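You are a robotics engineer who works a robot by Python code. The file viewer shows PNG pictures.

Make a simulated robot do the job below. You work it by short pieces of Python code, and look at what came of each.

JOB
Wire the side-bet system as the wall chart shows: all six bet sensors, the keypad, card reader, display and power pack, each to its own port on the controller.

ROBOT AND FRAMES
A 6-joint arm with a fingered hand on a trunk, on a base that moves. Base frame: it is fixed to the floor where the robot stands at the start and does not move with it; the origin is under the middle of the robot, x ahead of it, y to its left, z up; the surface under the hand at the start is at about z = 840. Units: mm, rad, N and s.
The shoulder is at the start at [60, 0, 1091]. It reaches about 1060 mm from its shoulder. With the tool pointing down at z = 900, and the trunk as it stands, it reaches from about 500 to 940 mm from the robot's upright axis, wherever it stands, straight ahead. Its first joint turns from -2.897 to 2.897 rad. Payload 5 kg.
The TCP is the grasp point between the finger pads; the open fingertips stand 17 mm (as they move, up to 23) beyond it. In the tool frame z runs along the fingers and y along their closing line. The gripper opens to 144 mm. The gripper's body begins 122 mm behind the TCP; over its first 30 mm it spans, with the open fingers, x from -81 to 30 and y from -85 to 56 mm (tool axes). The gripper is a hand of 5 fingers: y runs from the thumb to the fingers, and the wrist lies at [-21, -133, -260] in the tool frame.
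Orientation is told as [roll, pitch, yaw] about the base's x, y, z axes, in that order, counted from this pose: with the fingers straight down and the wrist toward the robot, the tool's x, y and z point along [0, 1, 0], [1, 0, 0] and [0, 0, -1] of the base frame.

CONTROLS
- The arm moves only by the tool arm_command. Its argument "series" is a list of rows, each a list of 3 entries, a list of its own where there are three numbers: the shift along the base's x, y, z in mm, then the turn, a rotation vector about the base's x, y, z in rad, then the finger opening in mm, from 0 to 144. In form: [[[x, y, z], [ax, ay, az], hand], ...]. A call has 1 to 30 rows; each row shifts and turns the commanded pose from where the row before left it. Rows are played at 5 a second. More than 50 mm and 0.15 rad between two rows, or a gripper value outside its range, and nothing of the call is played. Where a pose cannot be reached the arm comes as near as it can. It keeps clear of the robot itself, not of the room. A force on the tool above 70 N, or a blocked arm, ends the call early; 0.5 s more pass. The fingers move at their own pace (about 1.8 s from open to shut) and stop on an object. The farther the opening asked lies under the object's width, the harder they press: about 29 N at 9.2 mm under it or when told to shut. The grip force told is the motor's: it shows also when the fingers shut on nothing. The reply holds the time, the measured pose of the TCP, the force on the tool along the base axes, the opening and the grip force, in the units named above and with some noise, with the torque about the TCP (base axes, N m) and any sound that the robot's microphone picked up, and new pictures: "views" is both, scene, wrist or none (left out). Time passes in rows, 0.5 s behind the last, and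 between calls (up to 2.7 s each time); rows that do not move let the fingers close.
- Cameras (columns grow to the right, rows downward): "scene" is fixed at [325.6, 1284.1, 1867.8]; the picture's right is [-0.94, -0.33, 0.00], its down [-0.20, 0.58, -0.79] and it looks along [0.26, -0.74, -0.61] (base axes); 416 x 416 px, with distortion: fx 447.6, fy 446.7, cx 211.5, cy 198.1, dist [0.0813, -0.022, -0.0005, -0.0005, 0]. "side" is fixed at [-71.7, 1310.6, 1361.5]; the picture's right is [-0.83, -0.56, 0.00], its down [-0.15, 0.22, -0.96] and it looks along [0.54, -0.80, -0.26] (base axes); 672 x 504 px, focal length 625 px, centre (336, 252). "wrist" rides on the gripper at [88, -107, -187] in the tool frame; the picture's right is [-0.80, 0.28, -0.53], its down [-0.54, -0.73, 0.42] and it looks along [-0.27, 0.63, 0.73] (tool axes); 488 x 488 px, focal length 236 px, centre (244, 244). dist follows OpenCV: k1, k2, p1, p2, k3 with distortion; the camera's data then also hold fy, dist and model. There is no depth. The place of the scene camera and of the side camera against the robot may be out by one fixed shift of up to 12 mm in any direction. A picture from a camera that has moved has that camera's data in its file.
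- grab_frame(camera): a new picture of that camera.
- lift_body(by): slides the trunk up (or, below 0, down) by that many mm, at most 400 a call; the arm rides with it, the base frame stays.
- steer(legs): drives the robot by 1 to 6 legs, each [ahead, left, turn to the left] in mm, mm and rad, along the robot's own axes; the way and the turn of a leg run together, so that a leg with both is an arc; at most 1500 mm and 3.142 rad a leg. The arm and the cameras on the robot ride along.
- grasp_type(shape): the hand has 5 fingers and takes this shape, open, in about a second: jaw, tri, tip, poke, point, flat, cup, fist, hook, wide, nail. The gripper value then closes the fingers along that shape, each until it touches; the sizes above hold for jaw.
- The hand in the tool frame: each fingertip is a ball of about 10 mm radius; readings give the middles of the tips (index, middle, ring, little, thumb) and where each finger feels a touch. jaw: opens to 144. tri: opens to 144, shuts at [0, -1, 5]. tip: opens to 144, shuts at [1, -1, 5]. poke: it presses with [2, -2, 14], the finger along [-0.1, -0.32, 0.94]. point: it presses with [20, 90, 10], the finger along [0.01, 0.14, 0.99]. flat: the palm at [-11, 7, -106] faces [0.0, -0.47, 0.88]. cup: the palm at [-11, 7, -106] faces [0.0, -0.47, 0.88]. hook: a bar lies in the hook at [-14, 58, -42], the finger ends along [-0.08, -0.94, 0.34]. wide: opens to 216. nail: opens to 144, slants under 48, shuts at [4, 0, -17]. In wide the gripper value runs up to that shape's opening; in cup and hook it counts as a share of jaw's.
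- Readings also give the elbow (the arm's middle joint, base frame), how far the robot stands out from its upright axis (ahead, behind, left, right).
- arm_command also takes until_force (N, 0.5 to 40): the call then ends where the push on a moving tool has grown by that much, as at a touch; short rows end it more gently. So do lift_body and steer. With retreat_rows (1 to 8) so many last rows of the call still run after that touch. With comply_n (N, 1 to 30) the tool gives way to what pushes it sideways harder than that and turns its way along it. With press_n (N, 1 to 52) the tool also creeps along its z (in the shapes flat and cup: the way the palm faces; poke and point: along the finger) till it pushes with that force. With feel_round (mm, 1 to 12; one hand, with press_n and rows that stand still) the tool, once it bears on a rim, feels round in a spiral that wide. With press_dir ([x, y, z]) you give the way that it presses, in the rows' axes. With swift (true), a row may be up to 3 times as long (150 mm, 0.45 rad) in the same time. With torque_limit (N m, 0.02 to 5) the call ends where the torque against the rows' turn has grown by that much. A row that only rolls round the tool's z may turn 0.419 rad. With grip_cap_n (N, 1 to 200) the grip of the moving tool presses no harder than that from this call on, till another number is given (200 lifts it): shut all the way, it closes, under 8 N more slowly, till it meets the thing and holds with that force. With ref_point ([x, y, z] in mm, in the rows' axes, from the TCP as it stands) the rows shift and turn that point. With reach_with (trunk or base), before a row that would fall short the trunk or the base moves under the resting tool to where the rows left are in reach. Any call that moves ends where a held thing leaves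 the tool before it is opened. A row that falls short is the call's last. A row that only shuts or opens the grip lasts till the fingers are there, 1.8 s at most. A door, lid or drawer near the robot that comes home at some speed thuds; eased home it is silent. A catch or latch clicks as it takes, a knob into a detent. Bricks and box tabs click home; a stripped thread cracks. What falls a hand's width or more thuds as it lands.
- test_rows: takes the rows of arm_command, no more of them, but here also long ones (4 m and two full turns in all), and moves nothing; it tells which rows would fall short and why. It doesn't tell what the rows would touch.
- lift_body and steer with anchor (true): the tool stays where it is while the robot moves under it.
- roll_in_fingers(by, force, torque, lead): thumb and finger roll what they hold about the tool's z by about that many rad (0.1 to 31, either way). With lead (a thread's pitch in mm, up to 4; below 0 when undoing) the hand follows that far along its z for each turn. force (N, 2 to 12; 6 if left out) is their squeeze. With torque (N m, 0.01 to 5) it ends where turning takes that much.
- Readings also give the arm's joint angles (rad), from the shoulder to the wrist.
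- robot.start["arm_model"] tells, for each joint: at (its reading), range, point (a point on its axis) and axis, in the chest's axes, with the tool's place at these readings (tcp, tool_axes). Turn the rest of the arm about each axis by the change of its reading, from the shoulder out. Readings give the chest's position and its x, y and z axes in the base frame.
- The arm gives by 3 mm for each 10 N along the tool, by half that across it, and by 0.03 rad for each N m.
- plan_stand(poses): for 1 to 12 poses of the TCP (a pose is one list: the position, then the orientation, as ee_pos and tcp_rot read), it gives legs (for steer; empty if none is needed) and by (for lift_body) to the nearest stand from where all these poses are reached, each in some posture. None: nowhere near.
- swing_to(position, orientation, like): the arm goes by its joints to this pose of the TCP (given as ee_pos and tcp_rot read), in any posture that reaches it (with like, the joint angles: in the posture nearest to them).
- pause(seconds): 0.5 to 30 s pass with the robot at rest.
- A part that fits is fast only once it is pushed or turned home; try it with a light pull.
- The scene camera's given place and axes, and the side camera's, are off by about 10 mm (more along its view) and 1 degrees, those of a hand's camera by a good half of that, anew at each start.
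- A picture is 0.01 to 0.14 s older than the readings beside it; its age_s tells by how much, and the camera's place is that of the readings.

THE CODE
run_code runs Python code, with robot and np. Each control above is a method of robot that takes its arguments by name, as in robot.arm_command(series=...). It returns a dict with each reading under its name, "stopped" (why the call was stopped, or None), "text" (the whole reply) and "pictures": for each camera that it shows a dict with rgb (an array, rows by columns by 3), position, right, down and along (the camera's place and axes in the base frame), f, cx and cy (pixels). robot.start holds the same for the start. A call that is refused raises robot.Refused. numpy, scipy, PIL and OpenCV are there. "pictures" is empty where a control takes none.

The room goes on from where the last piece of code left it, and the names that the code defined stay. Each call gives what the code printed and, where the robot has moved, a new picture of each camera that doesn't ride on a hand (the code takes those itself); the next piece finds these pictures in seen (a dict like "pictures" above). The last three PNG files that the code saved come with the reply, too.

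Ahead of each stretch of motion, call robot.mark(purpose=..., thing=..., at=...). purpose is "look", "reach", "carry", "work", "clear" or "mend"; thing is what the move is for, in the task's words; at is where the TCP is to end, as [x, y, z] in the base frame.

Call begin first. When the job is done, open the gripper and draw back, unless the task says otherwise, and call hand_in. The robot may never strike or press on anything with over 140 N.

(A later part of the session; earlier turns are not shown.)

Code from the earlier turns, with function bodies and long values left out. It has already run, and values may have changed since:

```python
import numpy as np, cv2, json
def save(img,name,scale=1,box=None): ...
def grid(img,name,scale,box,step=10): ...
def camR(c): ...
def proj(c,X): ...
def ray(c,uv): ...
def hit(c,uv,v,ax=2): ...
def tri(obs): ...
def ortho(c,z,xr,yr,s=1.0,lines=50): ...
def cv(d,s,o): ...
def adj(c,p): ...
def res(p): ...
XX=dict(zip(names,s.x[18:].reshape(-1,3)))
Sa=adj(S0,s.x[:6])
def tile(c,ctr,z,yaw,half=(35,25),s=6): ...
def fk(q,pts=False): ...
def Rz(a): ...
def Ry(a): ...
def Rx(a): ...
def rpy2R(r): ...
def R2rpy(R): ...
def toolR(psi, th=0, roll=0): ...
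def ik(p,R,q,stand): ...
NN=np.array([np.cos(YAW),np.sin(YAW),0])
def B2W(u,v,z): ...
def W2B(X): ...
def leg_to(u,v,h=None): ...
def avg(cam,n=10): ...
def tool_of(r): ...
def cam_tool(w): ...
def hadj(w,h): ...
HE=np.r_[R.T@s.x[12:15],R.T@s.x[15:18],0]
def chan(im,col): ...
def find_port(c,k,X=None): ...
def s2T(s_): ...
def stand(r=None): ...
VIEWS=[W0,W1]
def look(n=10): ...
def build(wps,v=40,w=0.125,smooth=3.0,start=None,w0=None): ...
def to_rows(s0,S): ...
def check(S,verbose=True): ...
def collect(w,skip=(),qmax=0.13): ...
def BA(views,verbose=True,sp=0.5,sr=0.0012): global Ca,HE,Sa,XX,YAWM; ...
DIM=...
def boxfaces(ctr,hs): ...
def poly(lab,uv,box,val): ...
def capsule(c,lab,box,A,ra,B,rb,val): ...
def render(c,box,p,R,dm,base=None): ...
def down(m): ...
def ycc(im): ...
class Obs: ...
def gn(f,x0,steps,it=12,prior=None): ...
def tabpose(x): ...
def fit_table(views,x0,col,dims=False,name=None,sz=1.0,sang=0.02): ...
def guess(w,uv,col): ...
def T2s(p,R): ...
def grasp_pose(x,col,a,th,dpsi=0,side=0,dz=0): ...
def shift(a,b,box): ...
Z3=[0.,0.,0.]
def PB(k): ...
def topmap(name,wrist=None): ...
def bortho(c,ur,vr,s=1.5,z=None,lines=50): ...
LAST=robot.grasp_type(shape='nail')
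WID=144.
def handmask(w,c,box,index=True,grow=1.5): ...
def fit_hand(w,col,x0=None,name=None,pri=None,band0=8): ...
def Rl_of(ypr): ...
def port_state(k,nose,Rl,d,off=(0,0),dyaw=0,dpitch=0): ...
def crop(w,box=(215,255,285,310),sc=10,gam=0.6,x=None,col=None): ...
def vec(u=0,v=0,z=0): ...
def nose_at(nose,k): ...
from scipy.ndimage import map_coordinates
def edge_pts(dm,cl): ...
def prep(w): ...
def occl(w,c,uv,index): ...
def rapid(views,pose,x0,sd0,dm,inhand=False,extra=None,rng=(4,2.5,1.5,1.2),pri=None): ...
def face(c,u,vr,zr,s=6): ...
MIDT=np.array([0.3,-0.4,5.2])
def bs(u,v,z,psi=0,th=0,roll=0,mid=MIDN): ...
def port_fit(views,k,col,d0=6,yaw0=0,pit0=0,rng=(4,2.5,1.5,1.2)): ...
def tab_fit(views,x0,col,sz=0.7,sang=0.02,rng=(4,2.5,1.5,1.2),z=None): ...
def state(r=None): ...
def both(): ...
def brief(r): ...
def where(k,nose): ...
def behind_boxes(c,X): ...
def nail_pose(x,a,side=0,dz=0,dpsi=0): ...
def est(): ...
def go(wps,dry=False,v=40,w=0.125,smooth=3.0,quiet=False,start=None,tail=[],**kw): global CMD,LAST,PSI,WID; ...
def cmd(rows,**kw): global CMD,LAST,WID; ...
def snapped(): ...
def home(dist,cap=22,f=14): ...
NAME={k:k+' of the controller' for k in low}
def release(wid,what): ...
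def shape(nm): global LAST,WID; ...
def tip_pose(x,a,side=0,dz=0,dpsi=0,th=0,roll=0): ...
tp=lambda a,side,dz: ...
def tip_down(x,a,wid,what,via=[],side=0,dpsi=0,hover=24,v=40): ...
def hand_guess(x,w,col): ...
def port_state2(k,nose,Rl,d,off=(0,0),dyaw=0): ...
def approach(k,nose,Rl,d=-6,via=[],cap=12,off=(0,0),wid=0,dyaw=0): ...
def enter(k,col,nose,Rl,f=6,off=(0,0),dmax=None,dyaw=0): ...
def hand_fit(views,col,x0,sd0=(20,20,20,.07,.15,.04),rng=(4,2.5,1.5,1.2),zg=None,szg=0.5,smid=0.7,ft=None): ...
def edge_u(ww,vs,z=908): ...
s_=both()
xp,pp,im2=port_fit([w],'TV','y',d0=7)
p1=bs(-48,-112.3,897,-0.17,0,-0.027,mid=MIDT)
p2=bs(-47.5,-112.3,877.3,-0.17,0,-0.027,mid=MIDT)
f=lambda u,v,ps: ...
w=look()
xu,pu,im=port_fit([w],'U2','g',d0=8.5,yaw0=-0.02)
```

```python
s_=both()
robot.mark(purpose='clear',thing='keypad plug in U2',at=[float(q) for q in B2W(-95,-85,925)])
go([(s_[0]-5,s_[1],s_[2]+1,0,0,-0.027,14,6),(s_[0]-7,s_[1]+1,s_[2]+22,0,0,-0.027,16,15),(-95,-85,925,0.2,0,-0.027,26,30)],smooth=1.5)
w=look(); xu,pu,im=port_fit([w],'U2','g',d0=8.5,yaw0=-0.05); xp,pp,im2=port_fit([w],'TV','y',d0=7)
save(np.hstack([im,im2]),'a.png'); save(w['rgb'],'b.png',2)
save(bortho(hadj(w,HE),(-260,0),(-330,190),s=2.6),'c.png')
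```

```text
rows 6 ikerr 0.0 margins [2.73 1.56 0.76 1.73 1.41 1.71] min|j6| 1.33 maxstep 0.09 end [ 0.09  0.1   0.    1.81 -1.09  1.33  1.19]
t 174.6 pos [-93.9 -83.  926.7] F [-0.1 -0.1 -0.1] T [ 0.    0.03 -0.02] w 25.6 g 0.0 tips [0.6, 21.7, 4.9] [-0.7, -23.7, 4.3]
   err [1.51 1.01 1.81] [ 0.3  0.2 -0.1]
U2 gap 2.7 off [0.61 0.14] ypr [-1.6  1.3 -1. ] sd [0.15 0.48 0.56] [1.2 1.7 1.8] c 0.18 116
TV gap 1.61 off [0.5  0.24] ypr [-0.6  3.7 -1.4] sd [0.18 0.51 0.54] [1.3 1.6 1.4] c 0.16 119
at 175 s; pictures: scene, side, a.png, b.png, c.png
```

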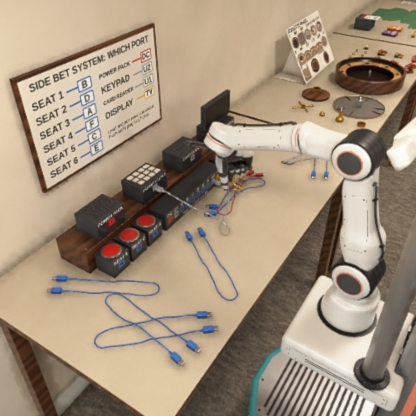

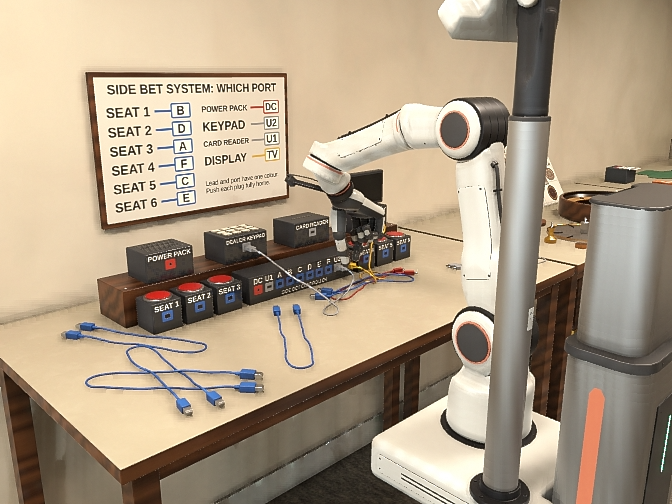

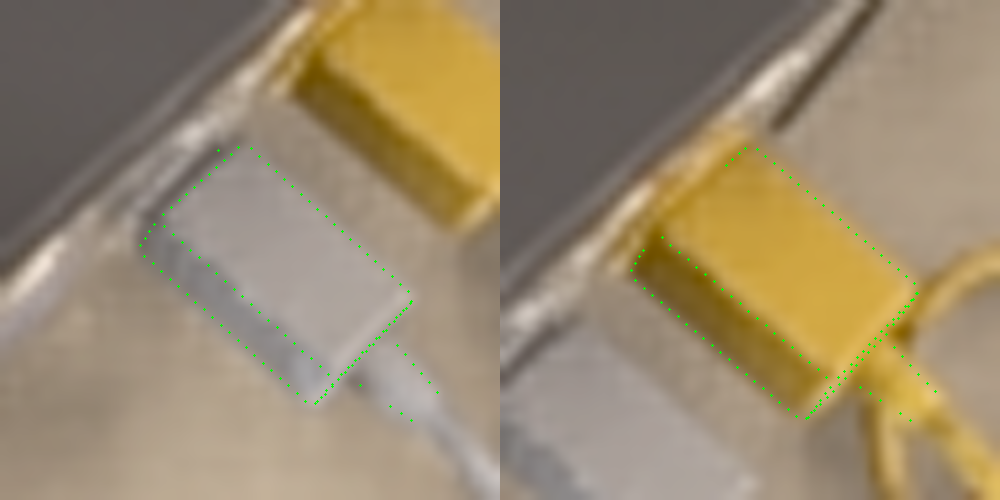

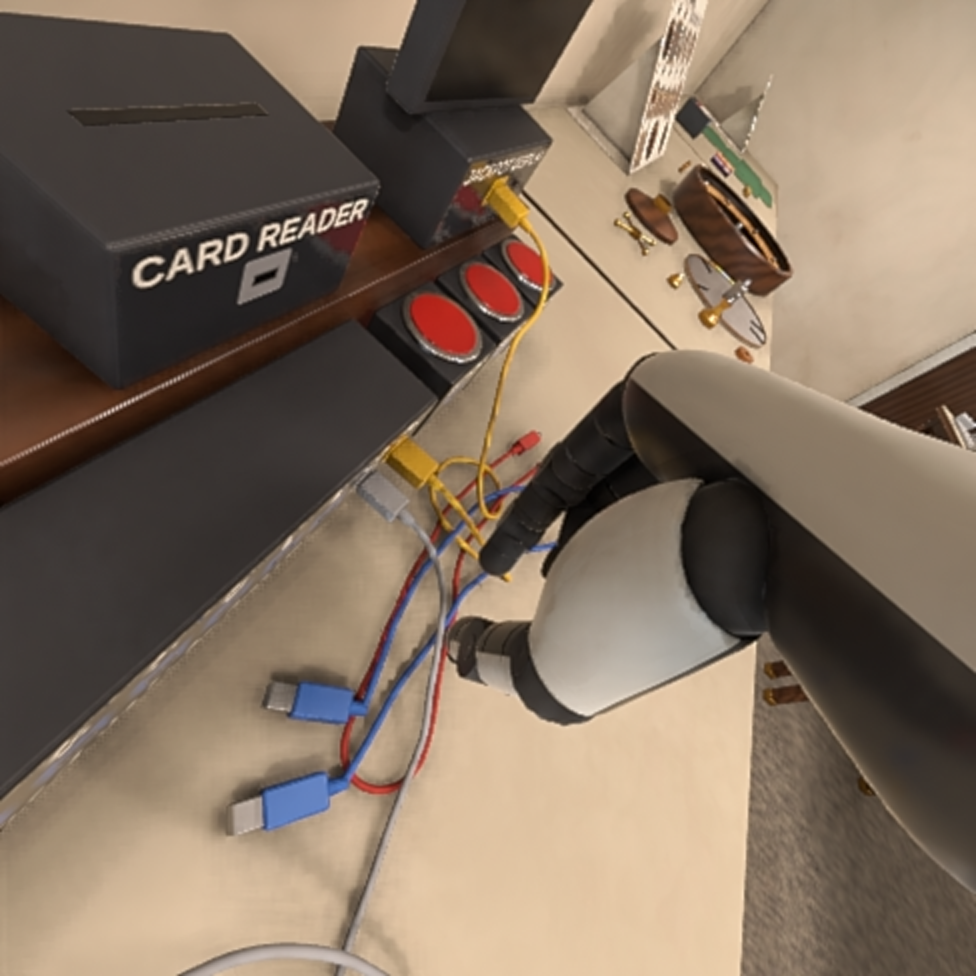

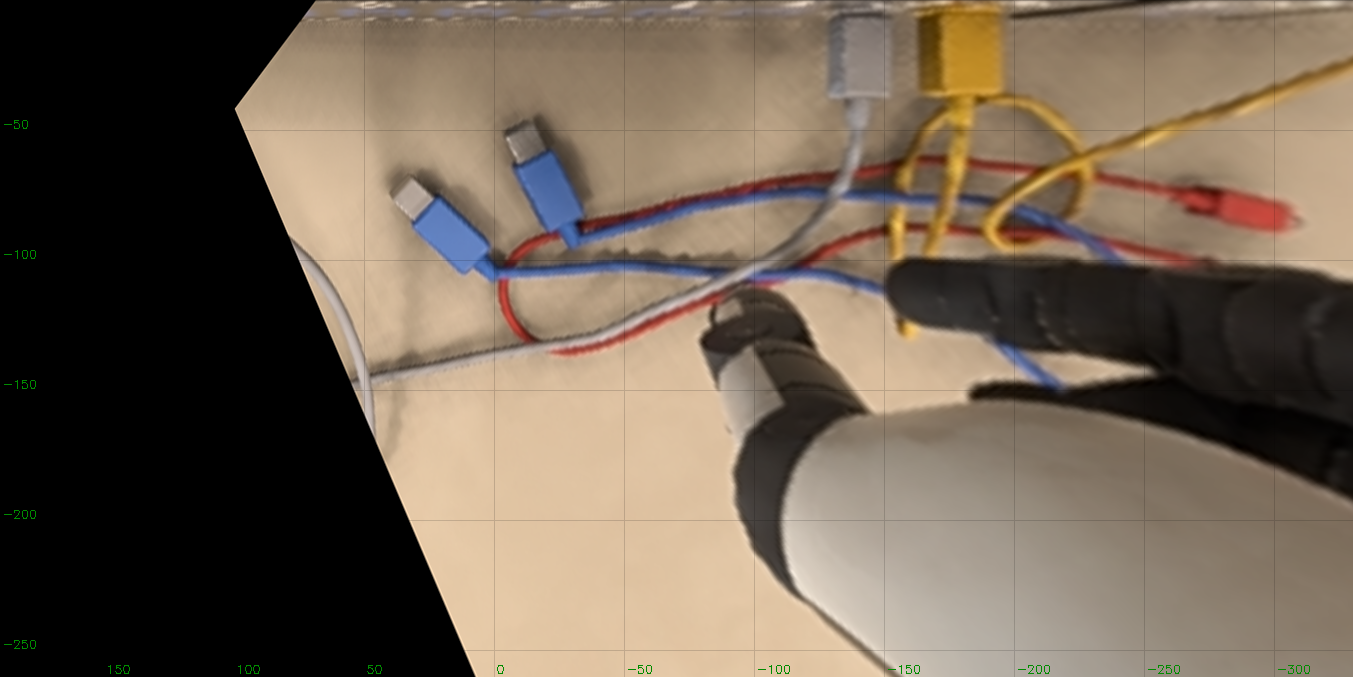

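```python
for kk in ('U2','KP'):
  for i,ww in enumerate(VIEWS):
    if 'r' not in ww: continue
    c=hadj(ww,HE); X=XX[kk]-15*NN; d=np.linalg.norm(X-c['position']); q=proj(c,X[None])[0]
    if (X-c['position'])@c['along']>0 and d<420 and (q>15).all() and (q<473).all() and not occl(ww,c,q[None],True)[0] and ww['r']['time']>(20 if kk=='U2' else 40):
        print(i,ww['r']['time'],round(d),q.round(),'cam u',W2B(c['position'])[0].round(),end=' ')
        try: port_fit([ww],kk,'g',d0=8.3,yaw0=-0.06)
        except Exception as e: print('x')
```

```text
Traceback (most recent call last):
  File "code82", line 5, in <module>
    if (X-c['position'])@c['along']>0 and d<420 and (q>15).all() and (q<473).all() and not occl(ww,c,q[None],True)[0] and ww['r']['time']>(20 if kk=='U2' else 40):
                                                                                           ~~~~^^^^^^^^^^^^^^^^^^^
  File "code29", line 39, in occl
    if index not in w['hm']: w['hm'][index]=down(handmask(w,c,np.array([0,0,488,488]),index,1.5))>0.2
                    ~^^^^^^
KeyError: 'hm'
at 175 s; pictures: none, as the robot has not moved
```

```python
ims=[]
for kk in ('U2','KP'):
  for i,ww in enumerate(VIEWS):
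    if 'r' not in ww: continue
    c=prep(ww); X=XX[kk]-15*NN; d=np.linalg.norm(X-c['position']); q=proj(c,X[None])[0]
    if (X-c['position'])@c['along']>0 and d<450 and (q>15).all() and (q<473).all() and not occl(ww,c,q[None],True)[0] and ww['r']['time']>20:
        print(i,ww['r']['time'],round(d),q.round(),'cam u',W2B(c['position'])[0].round(),end=' ')
        try: xu,pu,im=port_fit([ww],kk,'g',d0=8.3,yaw0=-0.06); im=cv2.resize(im,(250,250)); cv2.putText(im,f'{kk} {i}',(5,20),0,0.6,(255,255,255),1); ims.append(im)
        except Exception as e: print('x')
while len(ims)%6: ims.append(ims[0]*0)
save(np.vstack([np.hstack(ims[i:i+6]) for i in range(0,len(ims),6)]),'a.png')
```

```text
6 24.0 278 [188. 263.] cam u -145.0 U2 gap 0.77 off [-0.02  0.  ] ypr [ 4.  -0.   0.2] sd [0.83 0.54 0.59] [2.9 4.4 2.1] c 0.09 30
7 28.2 235 [181. 233.] cam u -23.0 U2 gap 1.24 off [-0. -0.] ypr [ 1.1 -0.4 -0. ] sd [0.25 0.95 0.59] [1.8 3.4 2.3] c 0.1 19
8 30.9 203 [200. 208.] cam u -27.0 U2 gap 1.23 off [ 0.02 -0.  ] ypr [ 0.2 -0.  -0. ] sd [0.43 1.2  0.6 ] [5.9 4.6 2.3] c 0.03 6
9 35.1 202 [201. 206.] cam u -27.0 U2 gap 1.11 off [-0.07  0.02] ypr [-10.8   0.1   0.1] sd [0.46 1.19 0.6 ] [3.7 4.6 2.3] c 0.13 9
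20 63.1 342 [90. 67.] cam u -209.0 U2 gap 1.36 off [-0.42 -0.05] ypr [-3.   2.5 -0.8] sd [0.69 0.77 0.51] [2.1 1.1 1.8] c 0.18 60
21 66.3 335 [104.  33.] cam u -219.0 U2 gap 0.41 off [-0.09  0.08] ypr [-6.4 -4.8 -0.7] sd [0.79 0.82 0.49] [3.  2.  1.8] c 0.23 43
22 69.4 343 [113.  29.] cam u -230.0 U2 gap 1.19 off [-0.83 -0.34] ypr [-4.1 -2.1  0.5] sd [1.05 0.84 0.51] [3.5 2.3 1.8] c 0.19 40
23 74.5 213 [223. 276.] cam u 34.0 U2 gap 5.73 off [-0.29  0.13] ypr [-5.5  2.2  0.2] sd [1.14 0.74 0.57] [2.8 3.8 1.9] c 0.08 47
24 76.9 219 [238. 286.] cam u 47.0 U2 gap 0.73 off [0.   0.01] ypr [-6.2 -0.2 -0.4] sd [1.11 1.08 0.59] [4.7 4.4 2.2] c 0.05 10
25 78.7 222 [245. 289.] cam u 55.0 U2 gap 0.39 off [ 0.22 -0.04] ypr [-1.8 -1.1  0.2] sd [1.07 1.16 0.6 ] [3.5 4.3 2.3] c 0.09 10
26 82.8 258 [191. 349.] cam u 2.0 U2 gap 1.69 off [0.22 0.05] ypr [-2.8  0.8  1.2] sd [0.3  0.3  0.59] [1.3 3.9 2.1] c 0.18 79
31 106.4 432 [236. 185.] cam u 9.0 U2 gap 1.5 off [-0.3   0.14] ypr [-5.6 -0.9 -0.7] sd [0.39 0.85 0.53] [3.7 3.  2. ] c 0.14 85
40 137.2 400 [418. 372.] cam u -334.0 U2 gap 7.95 off [ 2.11 -0.25] ypr [-9.   2.6 -1.4] sd [3.23 0.61 0.56] [2.5 2.6 1.8] c 0.28 68
41 140.4 400 [413. 367.] cam u -328.0 U2 gap 6.78 off [ 1.58 -0.24] ypr [-8.3  1.7 -0. ] sd [3.02 0.64 0.56] [2.8 2.7 1.9] c 0.23 60
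47 153.1 422 [398. 353.] cam u -366.0 U2 gap 3.88 off [-1.48  0.33] ypr [-10.2  -0.4  -2.2] sd [3.38 0.47 0.58] [1.8 3.4 1.8] c 0.22 72
48 158.4 216 [167. 301.] cam u -4.0 U2 gap 2.2 off [ 0.64 -0.01] ypr [-9.7 -0.9  0. ] sd [0.19 0.33 0.57] [1.3 3.  2.2] c 0.1 76
49 158.4 216 [167. 301.] cam u -4.0 U2 gap 2.21 off [0.61 0.  ] ypr [-9.8 -0.8  0.1] sd [0.19 0.33 0.57] [1.3 3.  2.2] c 0.11 80
50 160.1 222 [205. 320.] cam u 13.0 U2 gap 3.34 off [ 0.56 -0.03] ypr [-6.5 -0.   0. ] sd [0.4  0.39 0.58] [1.9 4.  2.1] c 0.09 58
51 161.6 224 [209. 322.] cam u 18.0 U2 gap 3.66 off [ 0.78 -0.07] ypr [-5.2 -1.8  0.4] sd [0.55 0.5  0.58] [2.  4.  2.2] c 0.15 52
52 163.9 223 [212. 324.] cam u 22.0 U2 gap 4.89 off [ 1.63 -0.22] ypr [-0.9 -1.3 -0.1] sd [0.58 0.5  0.58] [1.8 4.  2.2] c 0.2 44
53 166.1 225 [219. 329.] cam u 30.0 U2 gap 2.0 off [-1.16  0.21] ypr [-11.1  -0.5   0.1] sd [0.43 0.46 0.58] [1.7 3.6 2.2] c 0.14 51
54 168.8 248 [177. 292.] cam u 3.0 U2 gap 2.18 off [1.55 0.  ] ypr [-9.1 -1.6  0.1] sd [0.23 0.36 0.57] [1.5 3.4 2.2] c 0.2 82
55 170.6 232 [219. 281.] cam u 54.0 U2 gap 2.68 off [-0.13  0.18] ypr [-11.4   1.6  -0.5] sd [0.51 0.54 0.57] [1.9 3.2 2.2] c 0.12 55
56 173.0 232 [223. 287.] cam u 44.0 U2 gap 3.82 off [0.29 0.08] ypr [-5.9  2.4 -0. ] sd [1.15 0.63 0.57] [2.7 4.1 1.8] c 0.08 32
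57 174.6 288 [191. 247.] cam u -33.0 U2 gap 2.7 off [0.61 0.14] ypr [-1.6  1.4 -1.1] sd [0.15 0.48 0.56] [1.2 1.8 1.8] c 0.19 116
31 106.4 212 [117. 220.] cam u 9.0 KP gap 1.82 off [-0.46  0.1 ] ypr [ 1.7  2.3 -0.5] sd [0.39 0.59 0.57] [2.  3.5 2.1] c 0.15 26
32 108.2 216 [232. 280.] cam u 114.0 KP gap 0.35 off [ 0.59 -0.01] ypr [-4.9  1.5 -0.3] sd [0.92 0.79 0.58] [3.2 4.1 2.2] c 0.13 33
33 110.2 219 [241. 286.] cam u 123.0 KP gap 4.63 off [ 0.28 -0.05] ypr [-5.8 -0.2  0.2] sd [1.15 0.81 0.58] [4.2 4.4 2.2] c 0.06 11
34 112.7 221 [247. 290.] cam u 131.0 KP gap 0.4 off [ 0.19 -0.04] ypr [1.6 0.  0.2] sd [1.01 1.08 0.59] [3.3 4.3 2.3] c 0.04 15
35 118.2 315 [187. 173.] cam u -140.0 KP gap 0.31 off [-0.34  0.13] ypr [ 0.4 -3.7 -1.5] sd [0.69 0.49 0.57] [1.4 1.8 1.9] c 0.12 76
36 125.5 402 [339. 156.] cam u -322.0 KP gap 14.01 off [-0.26  0.32] ypr [2.5 5.2 0.4] sd [3.97 0.44 0.57] [0.9 1.4 1.7] c 0.3 106
37 128.1 396 [380. 151.] cam u -326.0 KP gap 15.76 off [1.83 0.46] ypr [4.8 2.2 1. ] sd [4.67 0.48 0.54] [0.8 1.3 1.6] c 0.27 109
38 133.8 408 [377. 159.] cam u -340.0 KP gap 23.21 off [ 0.86 -0.11] ypr [1.2 6.  0.9] sd [5.88 0.64 0.53] [1.  0.9 1.6] c 0.25 103
39 135.7 419 [389. 168.] cam u -353.0 KP gap 8.14 off [-0.85 -0.46] ypr [-5.2 -0.2 -0.6] sd [5.05 0.51 0.54] [1.3 1.8 1.7] c 0.18 78
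40 137.2 403 [389. 174.] cam u -334.0 KP gap -0.0 off [3.36 0.37] ypr [ 2.7 -6.   0.1] sd [2.31 0.44 0.57] [1.1 1.2 1.8] c 0.28 67
41 140.4 397 [385. 169.] cam u -328.0 KP gap 30.33 off [-0.26  0.02] ypr [2.5 5.  0. ] sd [5.56 0.6  0.58] [0.8 1.  1.5] c 0.26 100
42 145.8 449 [368. 170.] cam u -373.0 KP gap 17.43 off [1.54 0.21] ypr [3.2 1.6 0.6] sd [4.24 0.52 0.57] [0.9 1.3 1.8] c 0.23 110
43 148.1 426 [321. 164.] cam u -322.0 KP gap 0.94 off [2.74 0.31] ypr [ 3.2 -8.6  1.7] sd [1.25 0.45 0.58] [1.1 1.3 1.8] c 0.32 98
44 148.1 426 [321. 164.] cam u -322.0 KP gap 0.91 off [2.78 0.3 ] ypr [ 3.2 -8.6  1.7] sd [1.25 0.45 0.58] [1.2 1.3 1.8] c 0.32 99
45 149.8 439 [394. 169.] cam u -366.0 KP gap 20.03 off [1.55 0.36] ypr [6.2 2.1 0.9] sd [5.63 0.59 0.55] [1.  1.3 1.6] c 0.31 109
46 152.1 439 [395. 168.] cam u -367.0 KP gap 16.92 off [2.65 0.21] ypr [7.9 1.3 0.1] sd [5.08 0.45 0.54] [0.8 1.3 1.6] c 0.2 99
47 153.1 443 [380. 177.] cam u -366.0 KP gap 16.53 off [1.38 0.13] ypr [5.3 2.5 1.6] sd [5.45 0.63 0.56] [1.1 1.6 1.9] c 0.27 93
at 175 s; pictures: a.png
```

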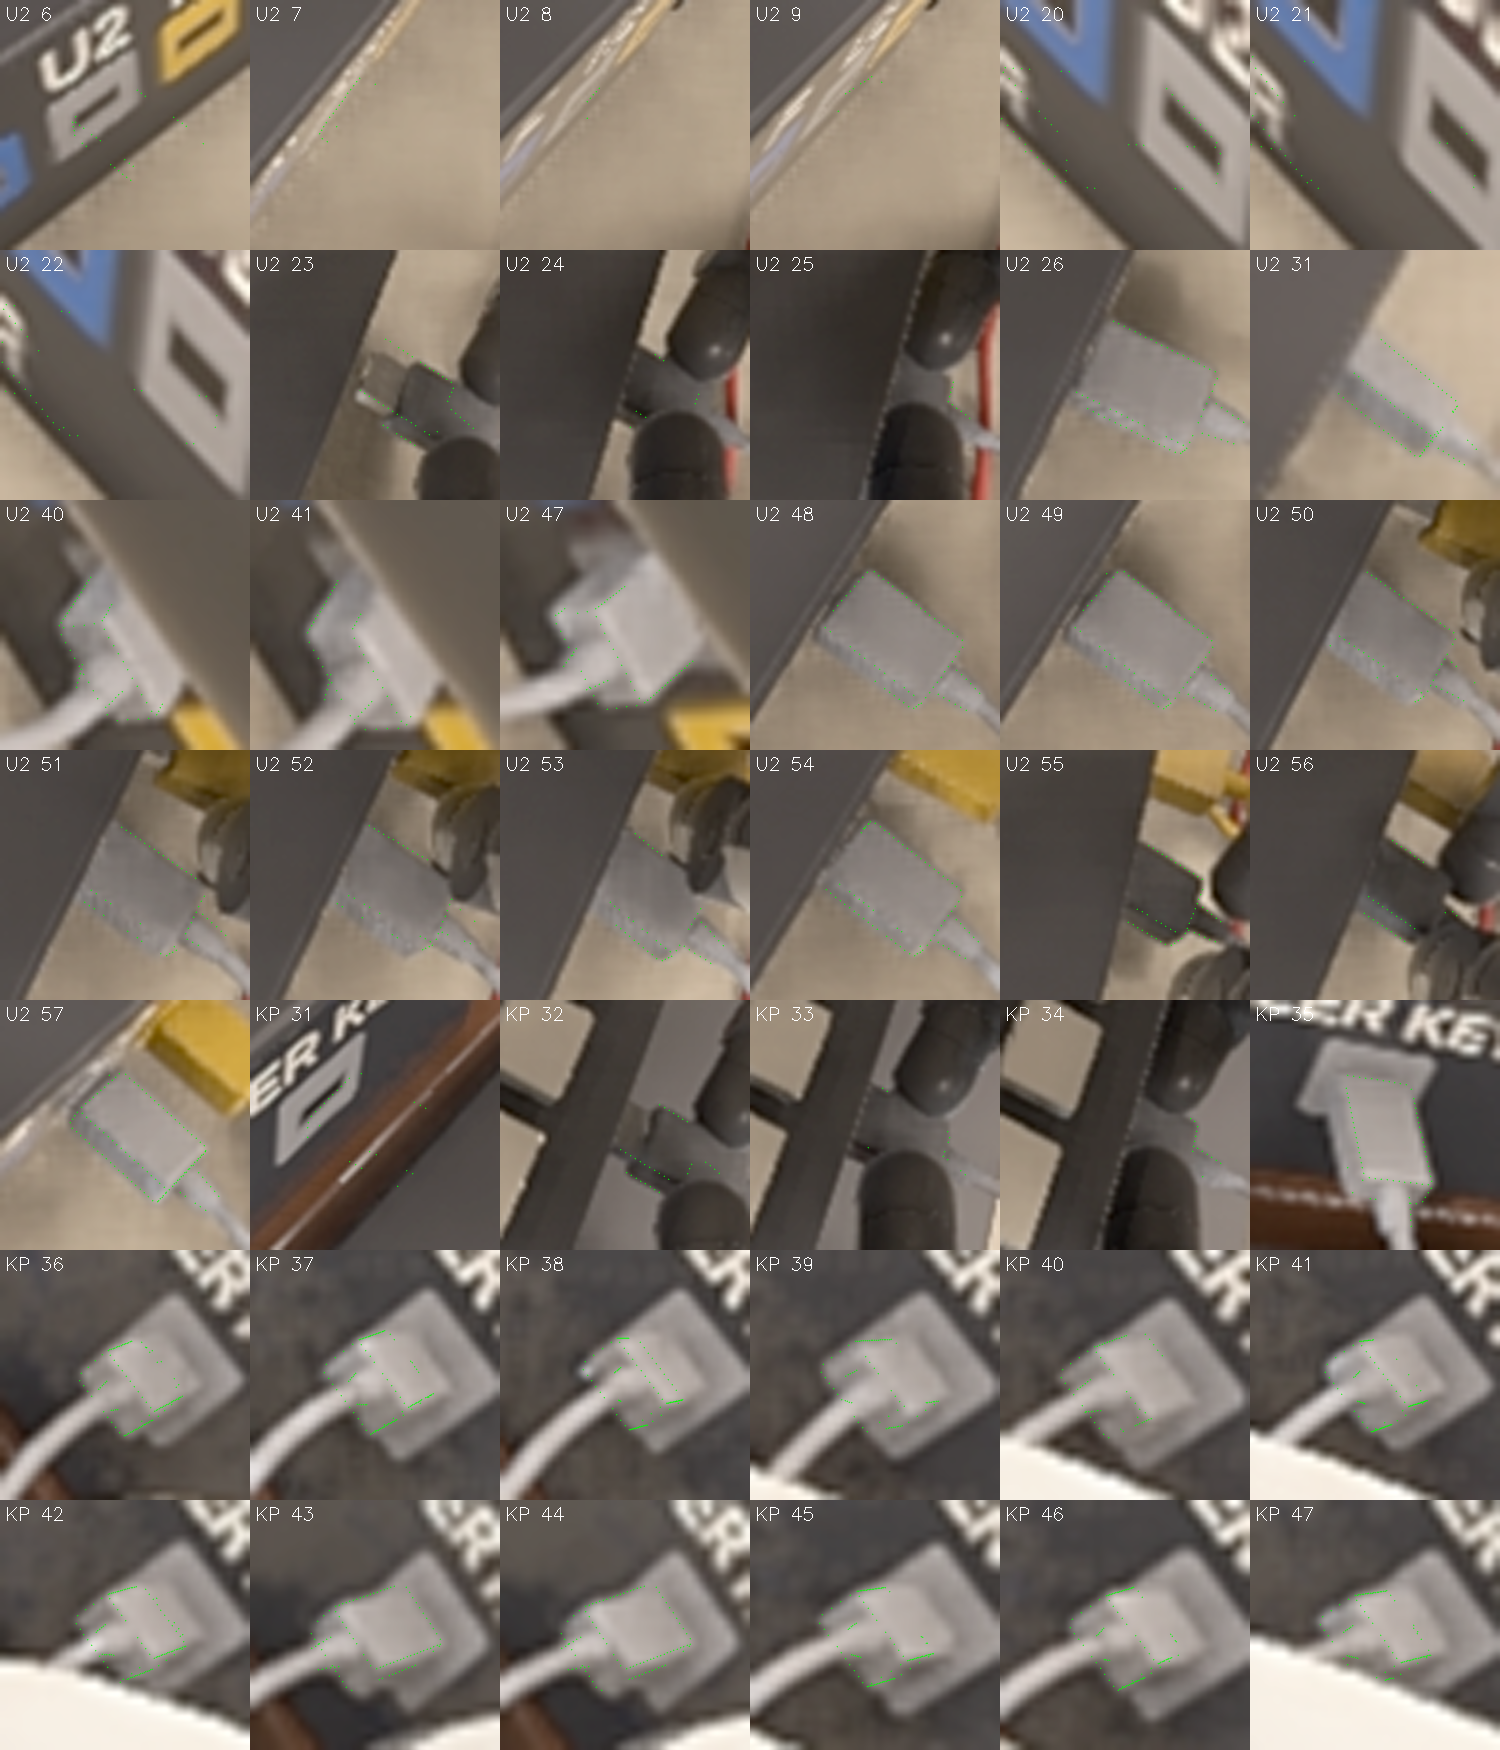

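```python
f=lambda u,z,wd: (*bs(u,-119.6,z,0,0,-0.027,mid=MIDT),wd)
robot.mark(purpose='mend',thing='press the keypad plug in U2 fully home',at=[float(q) for q in B2W(*f(-41,876.5,7)[:3])])
go([(*f(-49,898,12),30),(*f(-48.5,876.5,10),9)],smooth=1.5)
go([(*f(-44,876.5,7),3),(*f(-28,876.5,7),2)],smooth=0.5,until_force=22,grip_cap_n=30)
print(snapped())
w=look(); save(crop(w,(185,255,285,350),9),'a.png')
```

```text
rows 6 ikerr 0.0 margins [2.73 1.6  0.79 1.73 1.41 1.7 ] min|j6| 1.35 maxstep 0.1 end [ 0.13  0.34  0.    1.61 -1.13  1.42  1.31]
t 176.4 pos [ -48.  -118.7  883.4] F [-1.  -0.5  0.2] T [ 0.    0.03 -0.01] w 11.6 g 5.8 tips [2.9, 10.9, 3.9] [-0.2, -11.2, 2.8]
   > touch: [[3.7, 3.2, 5.7], -, -, -, [0.4, -2.5, 6.3]]
   err [1.2  0.19 2.13] [ 0.2  0.1 -0.2]
rows 10 ikerr 0.0 margins [2.73 1.67 0.97 1.73 1.42 1.7 ] min|j6| 1.42 maxstep 0.01 end [ 0.13  0.39  0.    1.53 -1.13  1.45  1.29]
t 178.8 pos [ -42.1 -119.   882.9] F [-8.1 -0.1  1.5] T [-0.01 -0.   -0.07] w 5.1 g 0.8 tips [1.2, 14.6, 5.6] [-3.1, -13.5, 3.3]
   > touch: [[6.3, 18.5, 3.5], -, -, -, [5.5, -9.2, 3.6]]
   > stopped in row 9: the force on the tool changed by as much as was asked; the commanded pose now lies on the row's line, as far along as the tool got
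False
at 179 s; pictures: scene, side, a.png
```

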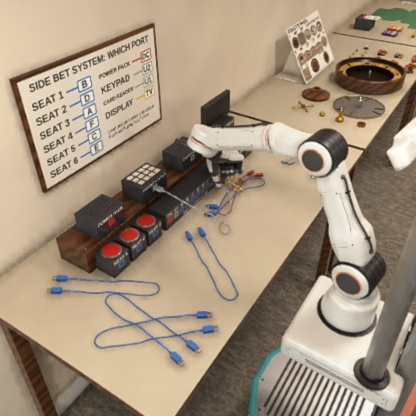

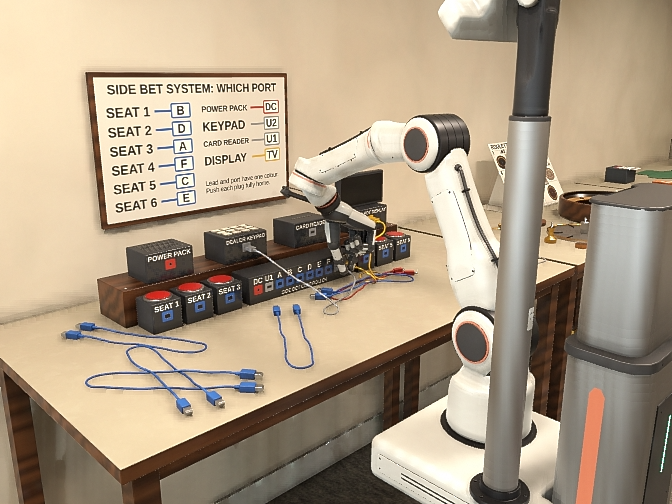

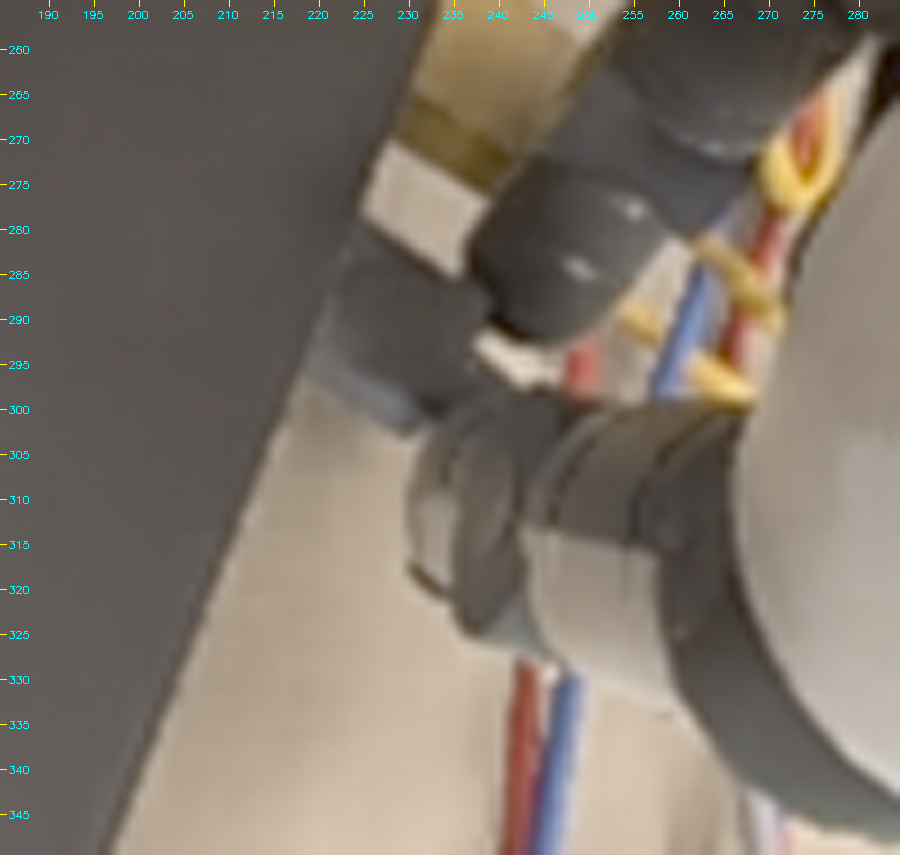

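```python
ims=[]
for ww in (VIEWS[-3],VIEWS[-1]):
    print(edge_u(ww,[-165,-150,-100,-80,-60,-40]))
    c=dict(hadj(ww,HE)); c['rgb']=(255*(ww['rgb']/255.)**.55).astype(np.uint8)
    ims.append(bortho(c,(-55,-10),(-160,-100),s=11,z=879.4,lines=5))
save(np.hstack(ims),'a.png')
```

```text
[-7.9 -7.9 -8.7 -7.9 -7.9 -7.9]
[-7.5 -7.3 -7.2 -7.5 -7.5 -7.5]
at 179 s; pictures: a.png
```

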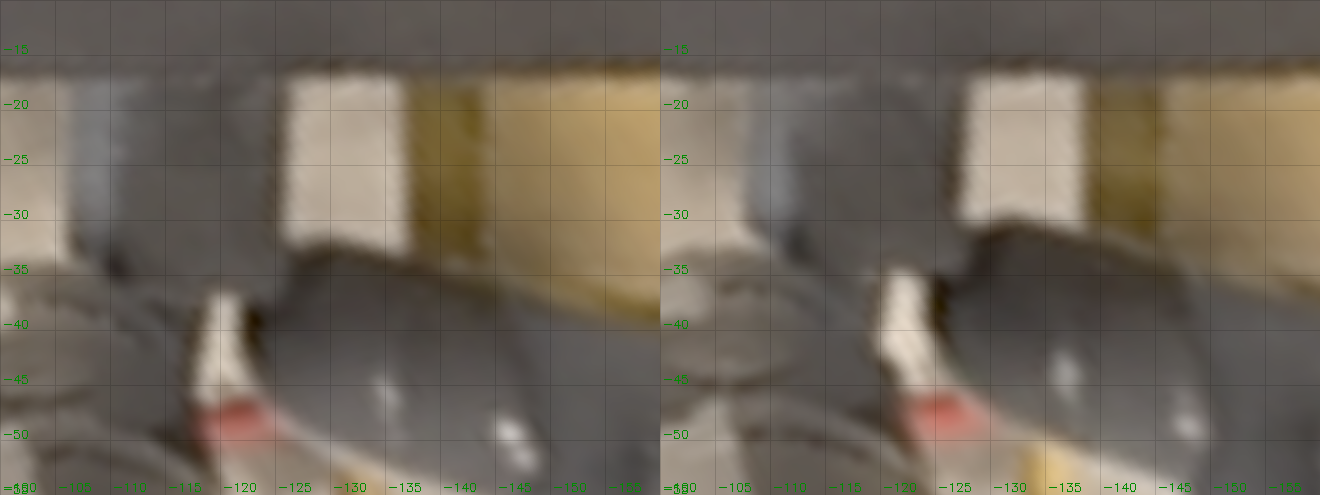

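```python
w57=VIEWS[-2]
g=guess(w57,(148,401),'b'); print(g); x5a,im=tab_fit([w57],(g[0],g[1],np.radians(47)),'b',sz=0.5,sang=0.05)
g=guess(w57,(161,351),'b'); print(g); x5b,im2=tab_fit([w57],(g[0],g[1],np.radians(27)),'b',sz=0.5,sang=0.05)
save(np.hstack([im,im2]),'a.png')
print(NAME)
```

```text
[-90.42  17.97 849.2 ]
b table [-89.77  17.38 847.98] psi 46.1 p/r [2.1 1.7] sd [0.14 0.1  0.48] c 0.17 150
[-72.61 -20.07 849.2 ]
b table [-73.06 -19.98 848.05] psi 25.4 p/r [4.2 4.5] sd [0.12 0.14 0.48] c 0.23 142
{'S1': 'of seat 1', 'S2': 'of seat 2', 'S3': 'of seat 3', 'DC': 'DC of the controller', 'U1': 'U1 of the controller', 'A': 'A of the controller', 'B': 'B of the controller', 'C': 'C of the controller', 'D': 'D of the controller', 'E': 'E of the controller', 'F': 'F of the controller', 'U2': 'U2 of the controller', 'TV': 'TV of the controller', 'S4': 'of seat 4', 'S5': 'of seat 5', 'S6': 'of seat 6', 'PP': 'of the power pack', 'KP': 'of the keypad', 'CR': 'of the card reader', 'DP': 'of the display'}
at 179 s; pictures: a.png
```

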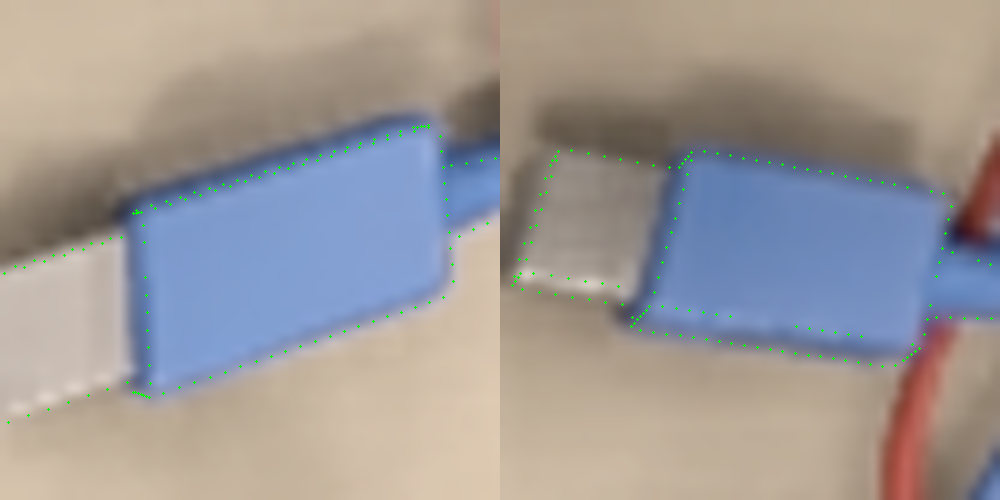

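```python
s_=both()
t=tip_down(x5a,5.5,22,'blue plug for seat 4',side=0.8,hover=26,via=[(s_[0]-6,s_[1],s_[2]+1,0,0,-0.027,12,6),(s_[0]-8,s_[1]+1,s_[2]+24,0,0,-0.027,16,15),(-85,-40,905,0.5,0,-0.027,22,35)])
w=look(); x1,im=tab_fit([w],x5a[[0,1,3]],'b',sz=0.3)
print(hand_guess(x1,w,'b'), LAST['fingertips'])
save(np.hstack([im,cv2.resize(crop(w,(195,240,295,340),5),(500,500))]),'a.png'); save(w['rgb'],'b.png',2)
xu,pu,im=port_fit([w],'U2','g',d0=8.5,yaw0=-0.05); xp,pp,im2=port_fit([w],'TV','y',d0=7); save(np.hstack([im,im2]),'c.png')
```

```text
rows 14 ikerr 0.0 margins [2.73 1.42 0.44 1.73 1.41 1.7 ] min|j6| 0.79 maxstep 0.09 end [-0.   -0.03  0.    2.12 -0.97  0.79  1.08]
t 181.9 pos [-94.9  13.5 860.3] F [0.2 0.4 0.7] T [-0.01 -0.    0.  ] w 21.4 g 0.1 tips [1.1, 19.7, 6.0] [-0.2, -22.1, 4.3]
   err [2.21 0.19 0.49] [1.  0.3 0.3]
b table [-87.9   16.4  848.13] psi 46.1 p/r [0.3 0.3] sd [0.19 0.28 0.3 ] c 0.21 95
[ 6.79  0.22 11.22 -0.02  0.01  0.03] [[1.1, 19.7, 6.0], [-12.2, -5.2, -66.6], [-35.1, -9.9, -79.5], [-52.2, -11.8, -87.9], [-0.2, -22.1, 4.3]]
U2 gap 1.5 off [0. 0.] ypr [-2.9  0.   0. ] sd [10.   1.2  0.6] [11.5  4.6  2.3] c 0.0 0
TV gap 1.3 off [0. 0.] ypr [0. 0. 0.] sd [10.   1.2  0.6] [11.5  4.6  2.3] c 0.0 0
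at 182 s; pictures: scene, side, a.png, b.png, c.png
```

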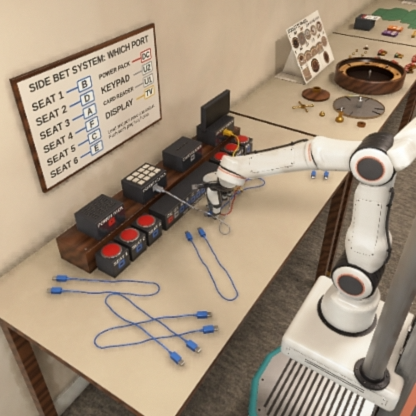

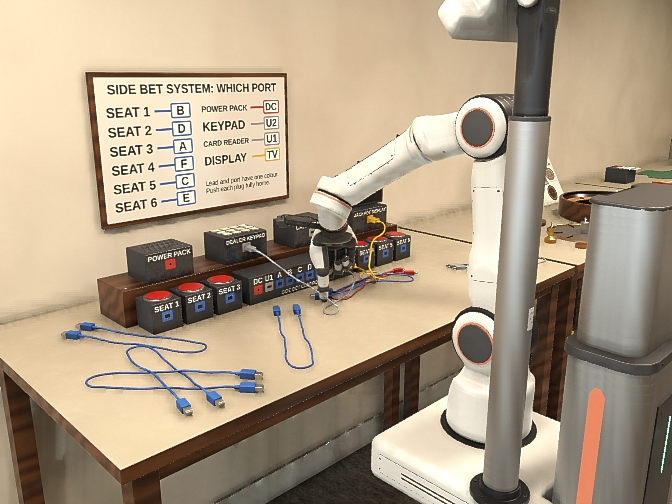

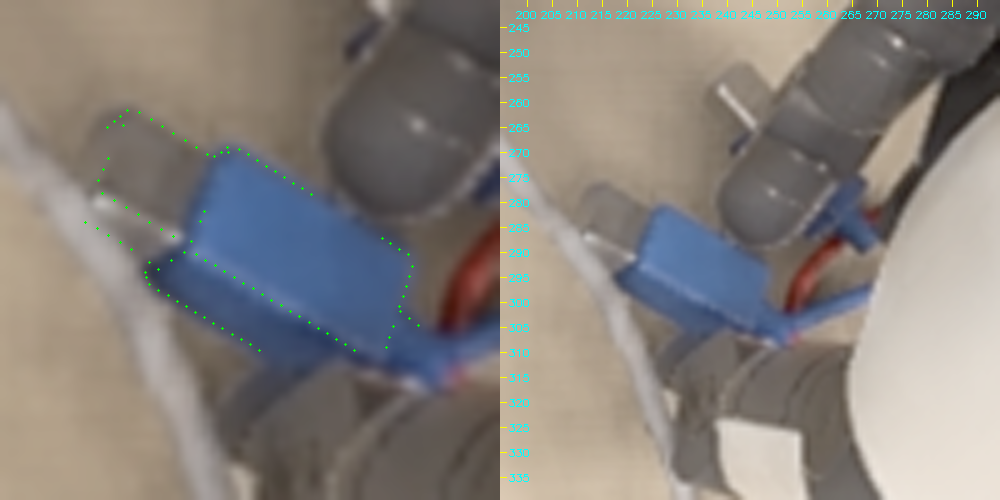

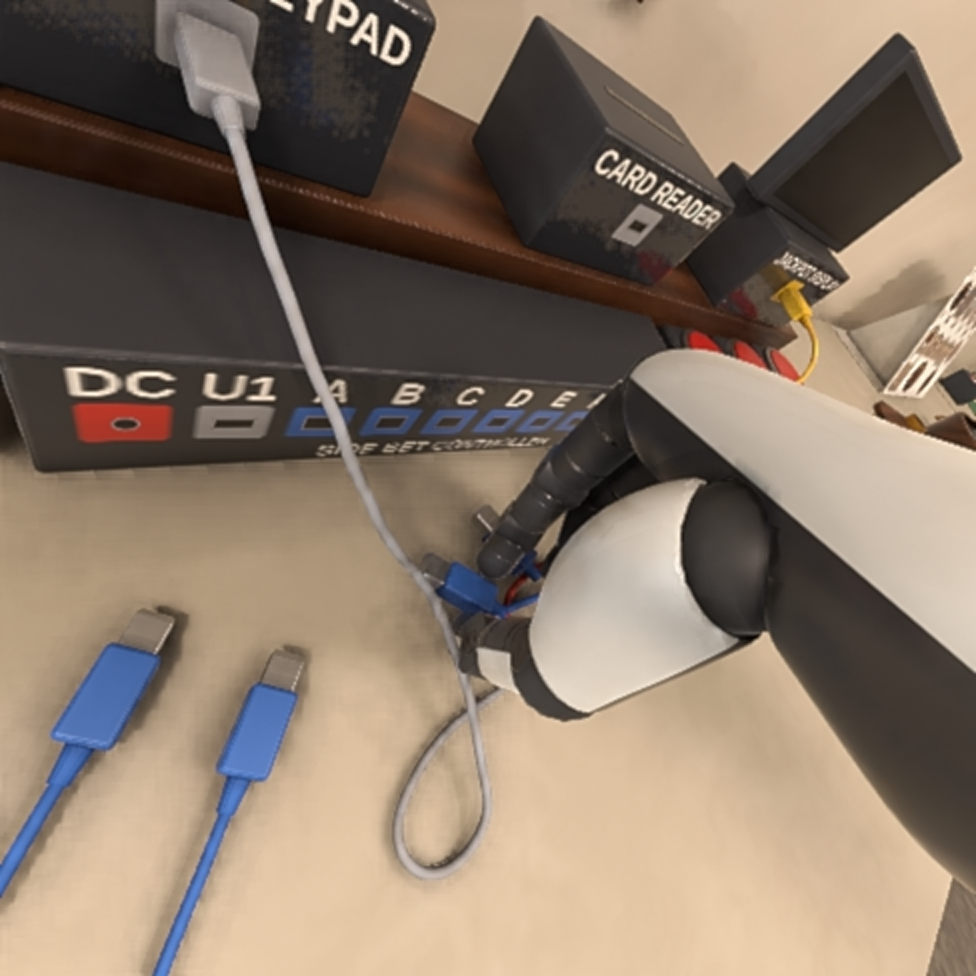

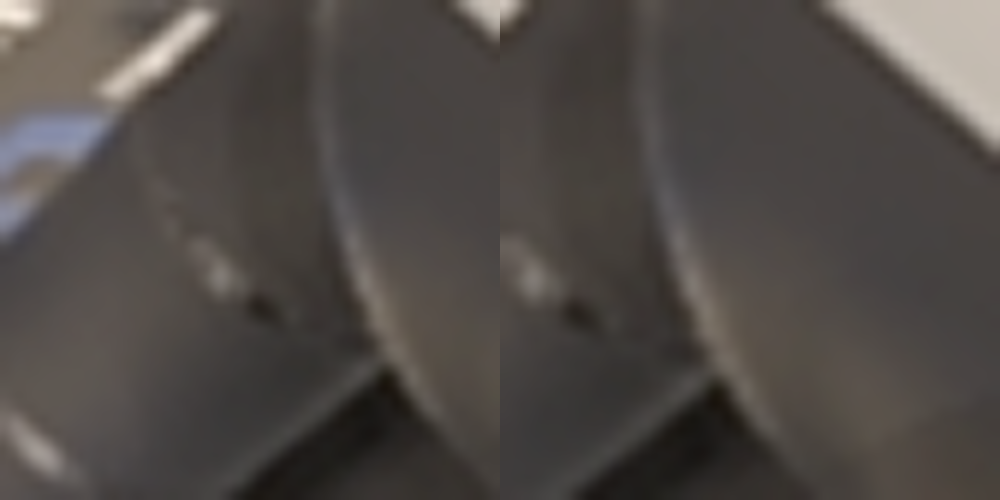

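```python
S_=avg('side',8); sc=dict(Sa); sc['rgb']=S_['rgb']
def tip_close(x1,w,col,k,what,shift=(0,0),cap=10,lift=(6,9,10)):
    tp,tR=cam_tool(w); d=tR@np.array([shift[0],shift[1],0.]); d[2]=0
    cmd([[[float(q) for q in d],Z3,WID],[Z3,Z3,WID]]+[[Z3,Z3,0.]],press_n=4,grip_cap_n=cap)
    robot.mark(purpose='carry',thing=what,at=[float(q) for q in B2W(*(PB(k)+[-40,0,11]))])
    cmd([[vec(0,0,h),Z3,0.] for h in lift],grip_cap_n=cap+2)
    x0=hand_guess(x1,w,col); x0[0]-=shift[0]; x0[1]=-1.2; x0[2]=16.6-DIM[col][2]/2
    return x0
x0=tip_close(x1,w,'b','S4','blue plug to seat 4',shift=(-1,0.8))
w=look(); x,nose,Rl,im=hand_fit([w],'b',x0,zg=10.5)
save(np.hstack([im,cv2.resize(crop(w,(195,240,295,340),5),(500,500))]),'a.png')
def tri_curve(wv,px,cam,colf,zr=(843,970)):
    c=hadj(wv,HE); out=[]; M=colf(cam['rgb'].astype(float))
    for p in px:
        zs=np.arange(*zr,0.5); P=np.array([hit(c,p,z) for z in zs]); q=proj(cam,P); s=map_coordinates(M,[q[:,1],q[:,0]],order=1); i=s.argmax()
        out.append(np.r_[W2B(P[i]),s[i]])
    return np.array(out)
yel=lambda a: a[...,0]*.5+a[...,1]*.5-a[...,2]
print(tri_curve(w57,np.array([(530,228),(546,270),(535,315),(513,350),(498,390),(488,430),(482,470),(483,505)])/2,sc,yel).round(0))
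save(sc['rgb'],'b.png',7,(300,200,430,310))
```

```text
t 183.6 pos [-94.4  12.4 857.9] F [-1.   0.6  3.6] T [0.08 0.05 0.03] w 11.4 g 10.0 tips [0.5, 14.3, 6.4] [-0.1, -17.9, 3.6]
   > mean force: [-0.62, 1.13, 4.03]
   > touch: [[1.2, 6.6, 5.1], -, -, -, [1.2, -12.1, 7.8]]
t 184.6 pos [-95.3  13.3 882.9] F [-0.3 -0.3 -1. ] T [-0.01  0.02 -0.07] w 10.8 g 11.3 tips [0.5, 14.3, 6.4] [-0.1, -17.4, 4.1]
   > touch: [[1.0, 6.8, 4.8], -, -, -, [0.2, -9.3, 3.7]]
inhand [ 8.32 -1.57 10.48] ypr [0.  1.1 4.4] sd [1.2 2.1 1.8] nose [33.71 -1.59 10.96] c 0.22 97 idx [ -7.9  -15.53   5.12] thb [-8.53 16.26  5.  ]
[[  31. -314.  968.  141.]
 [   4. -320.  952.  102.]
 [ -14. -288.  937.  103.]
 [ -20. -246.  928.  105.]
 [ -31. -225.  911.   99.]
 [ -45. -209.  892.   94.]
 [ -61. -188.  880.   93.]
 [ -78. -177.  866.  116.]]
at 185 s; pictures: scene, side, a.png, b.png
```

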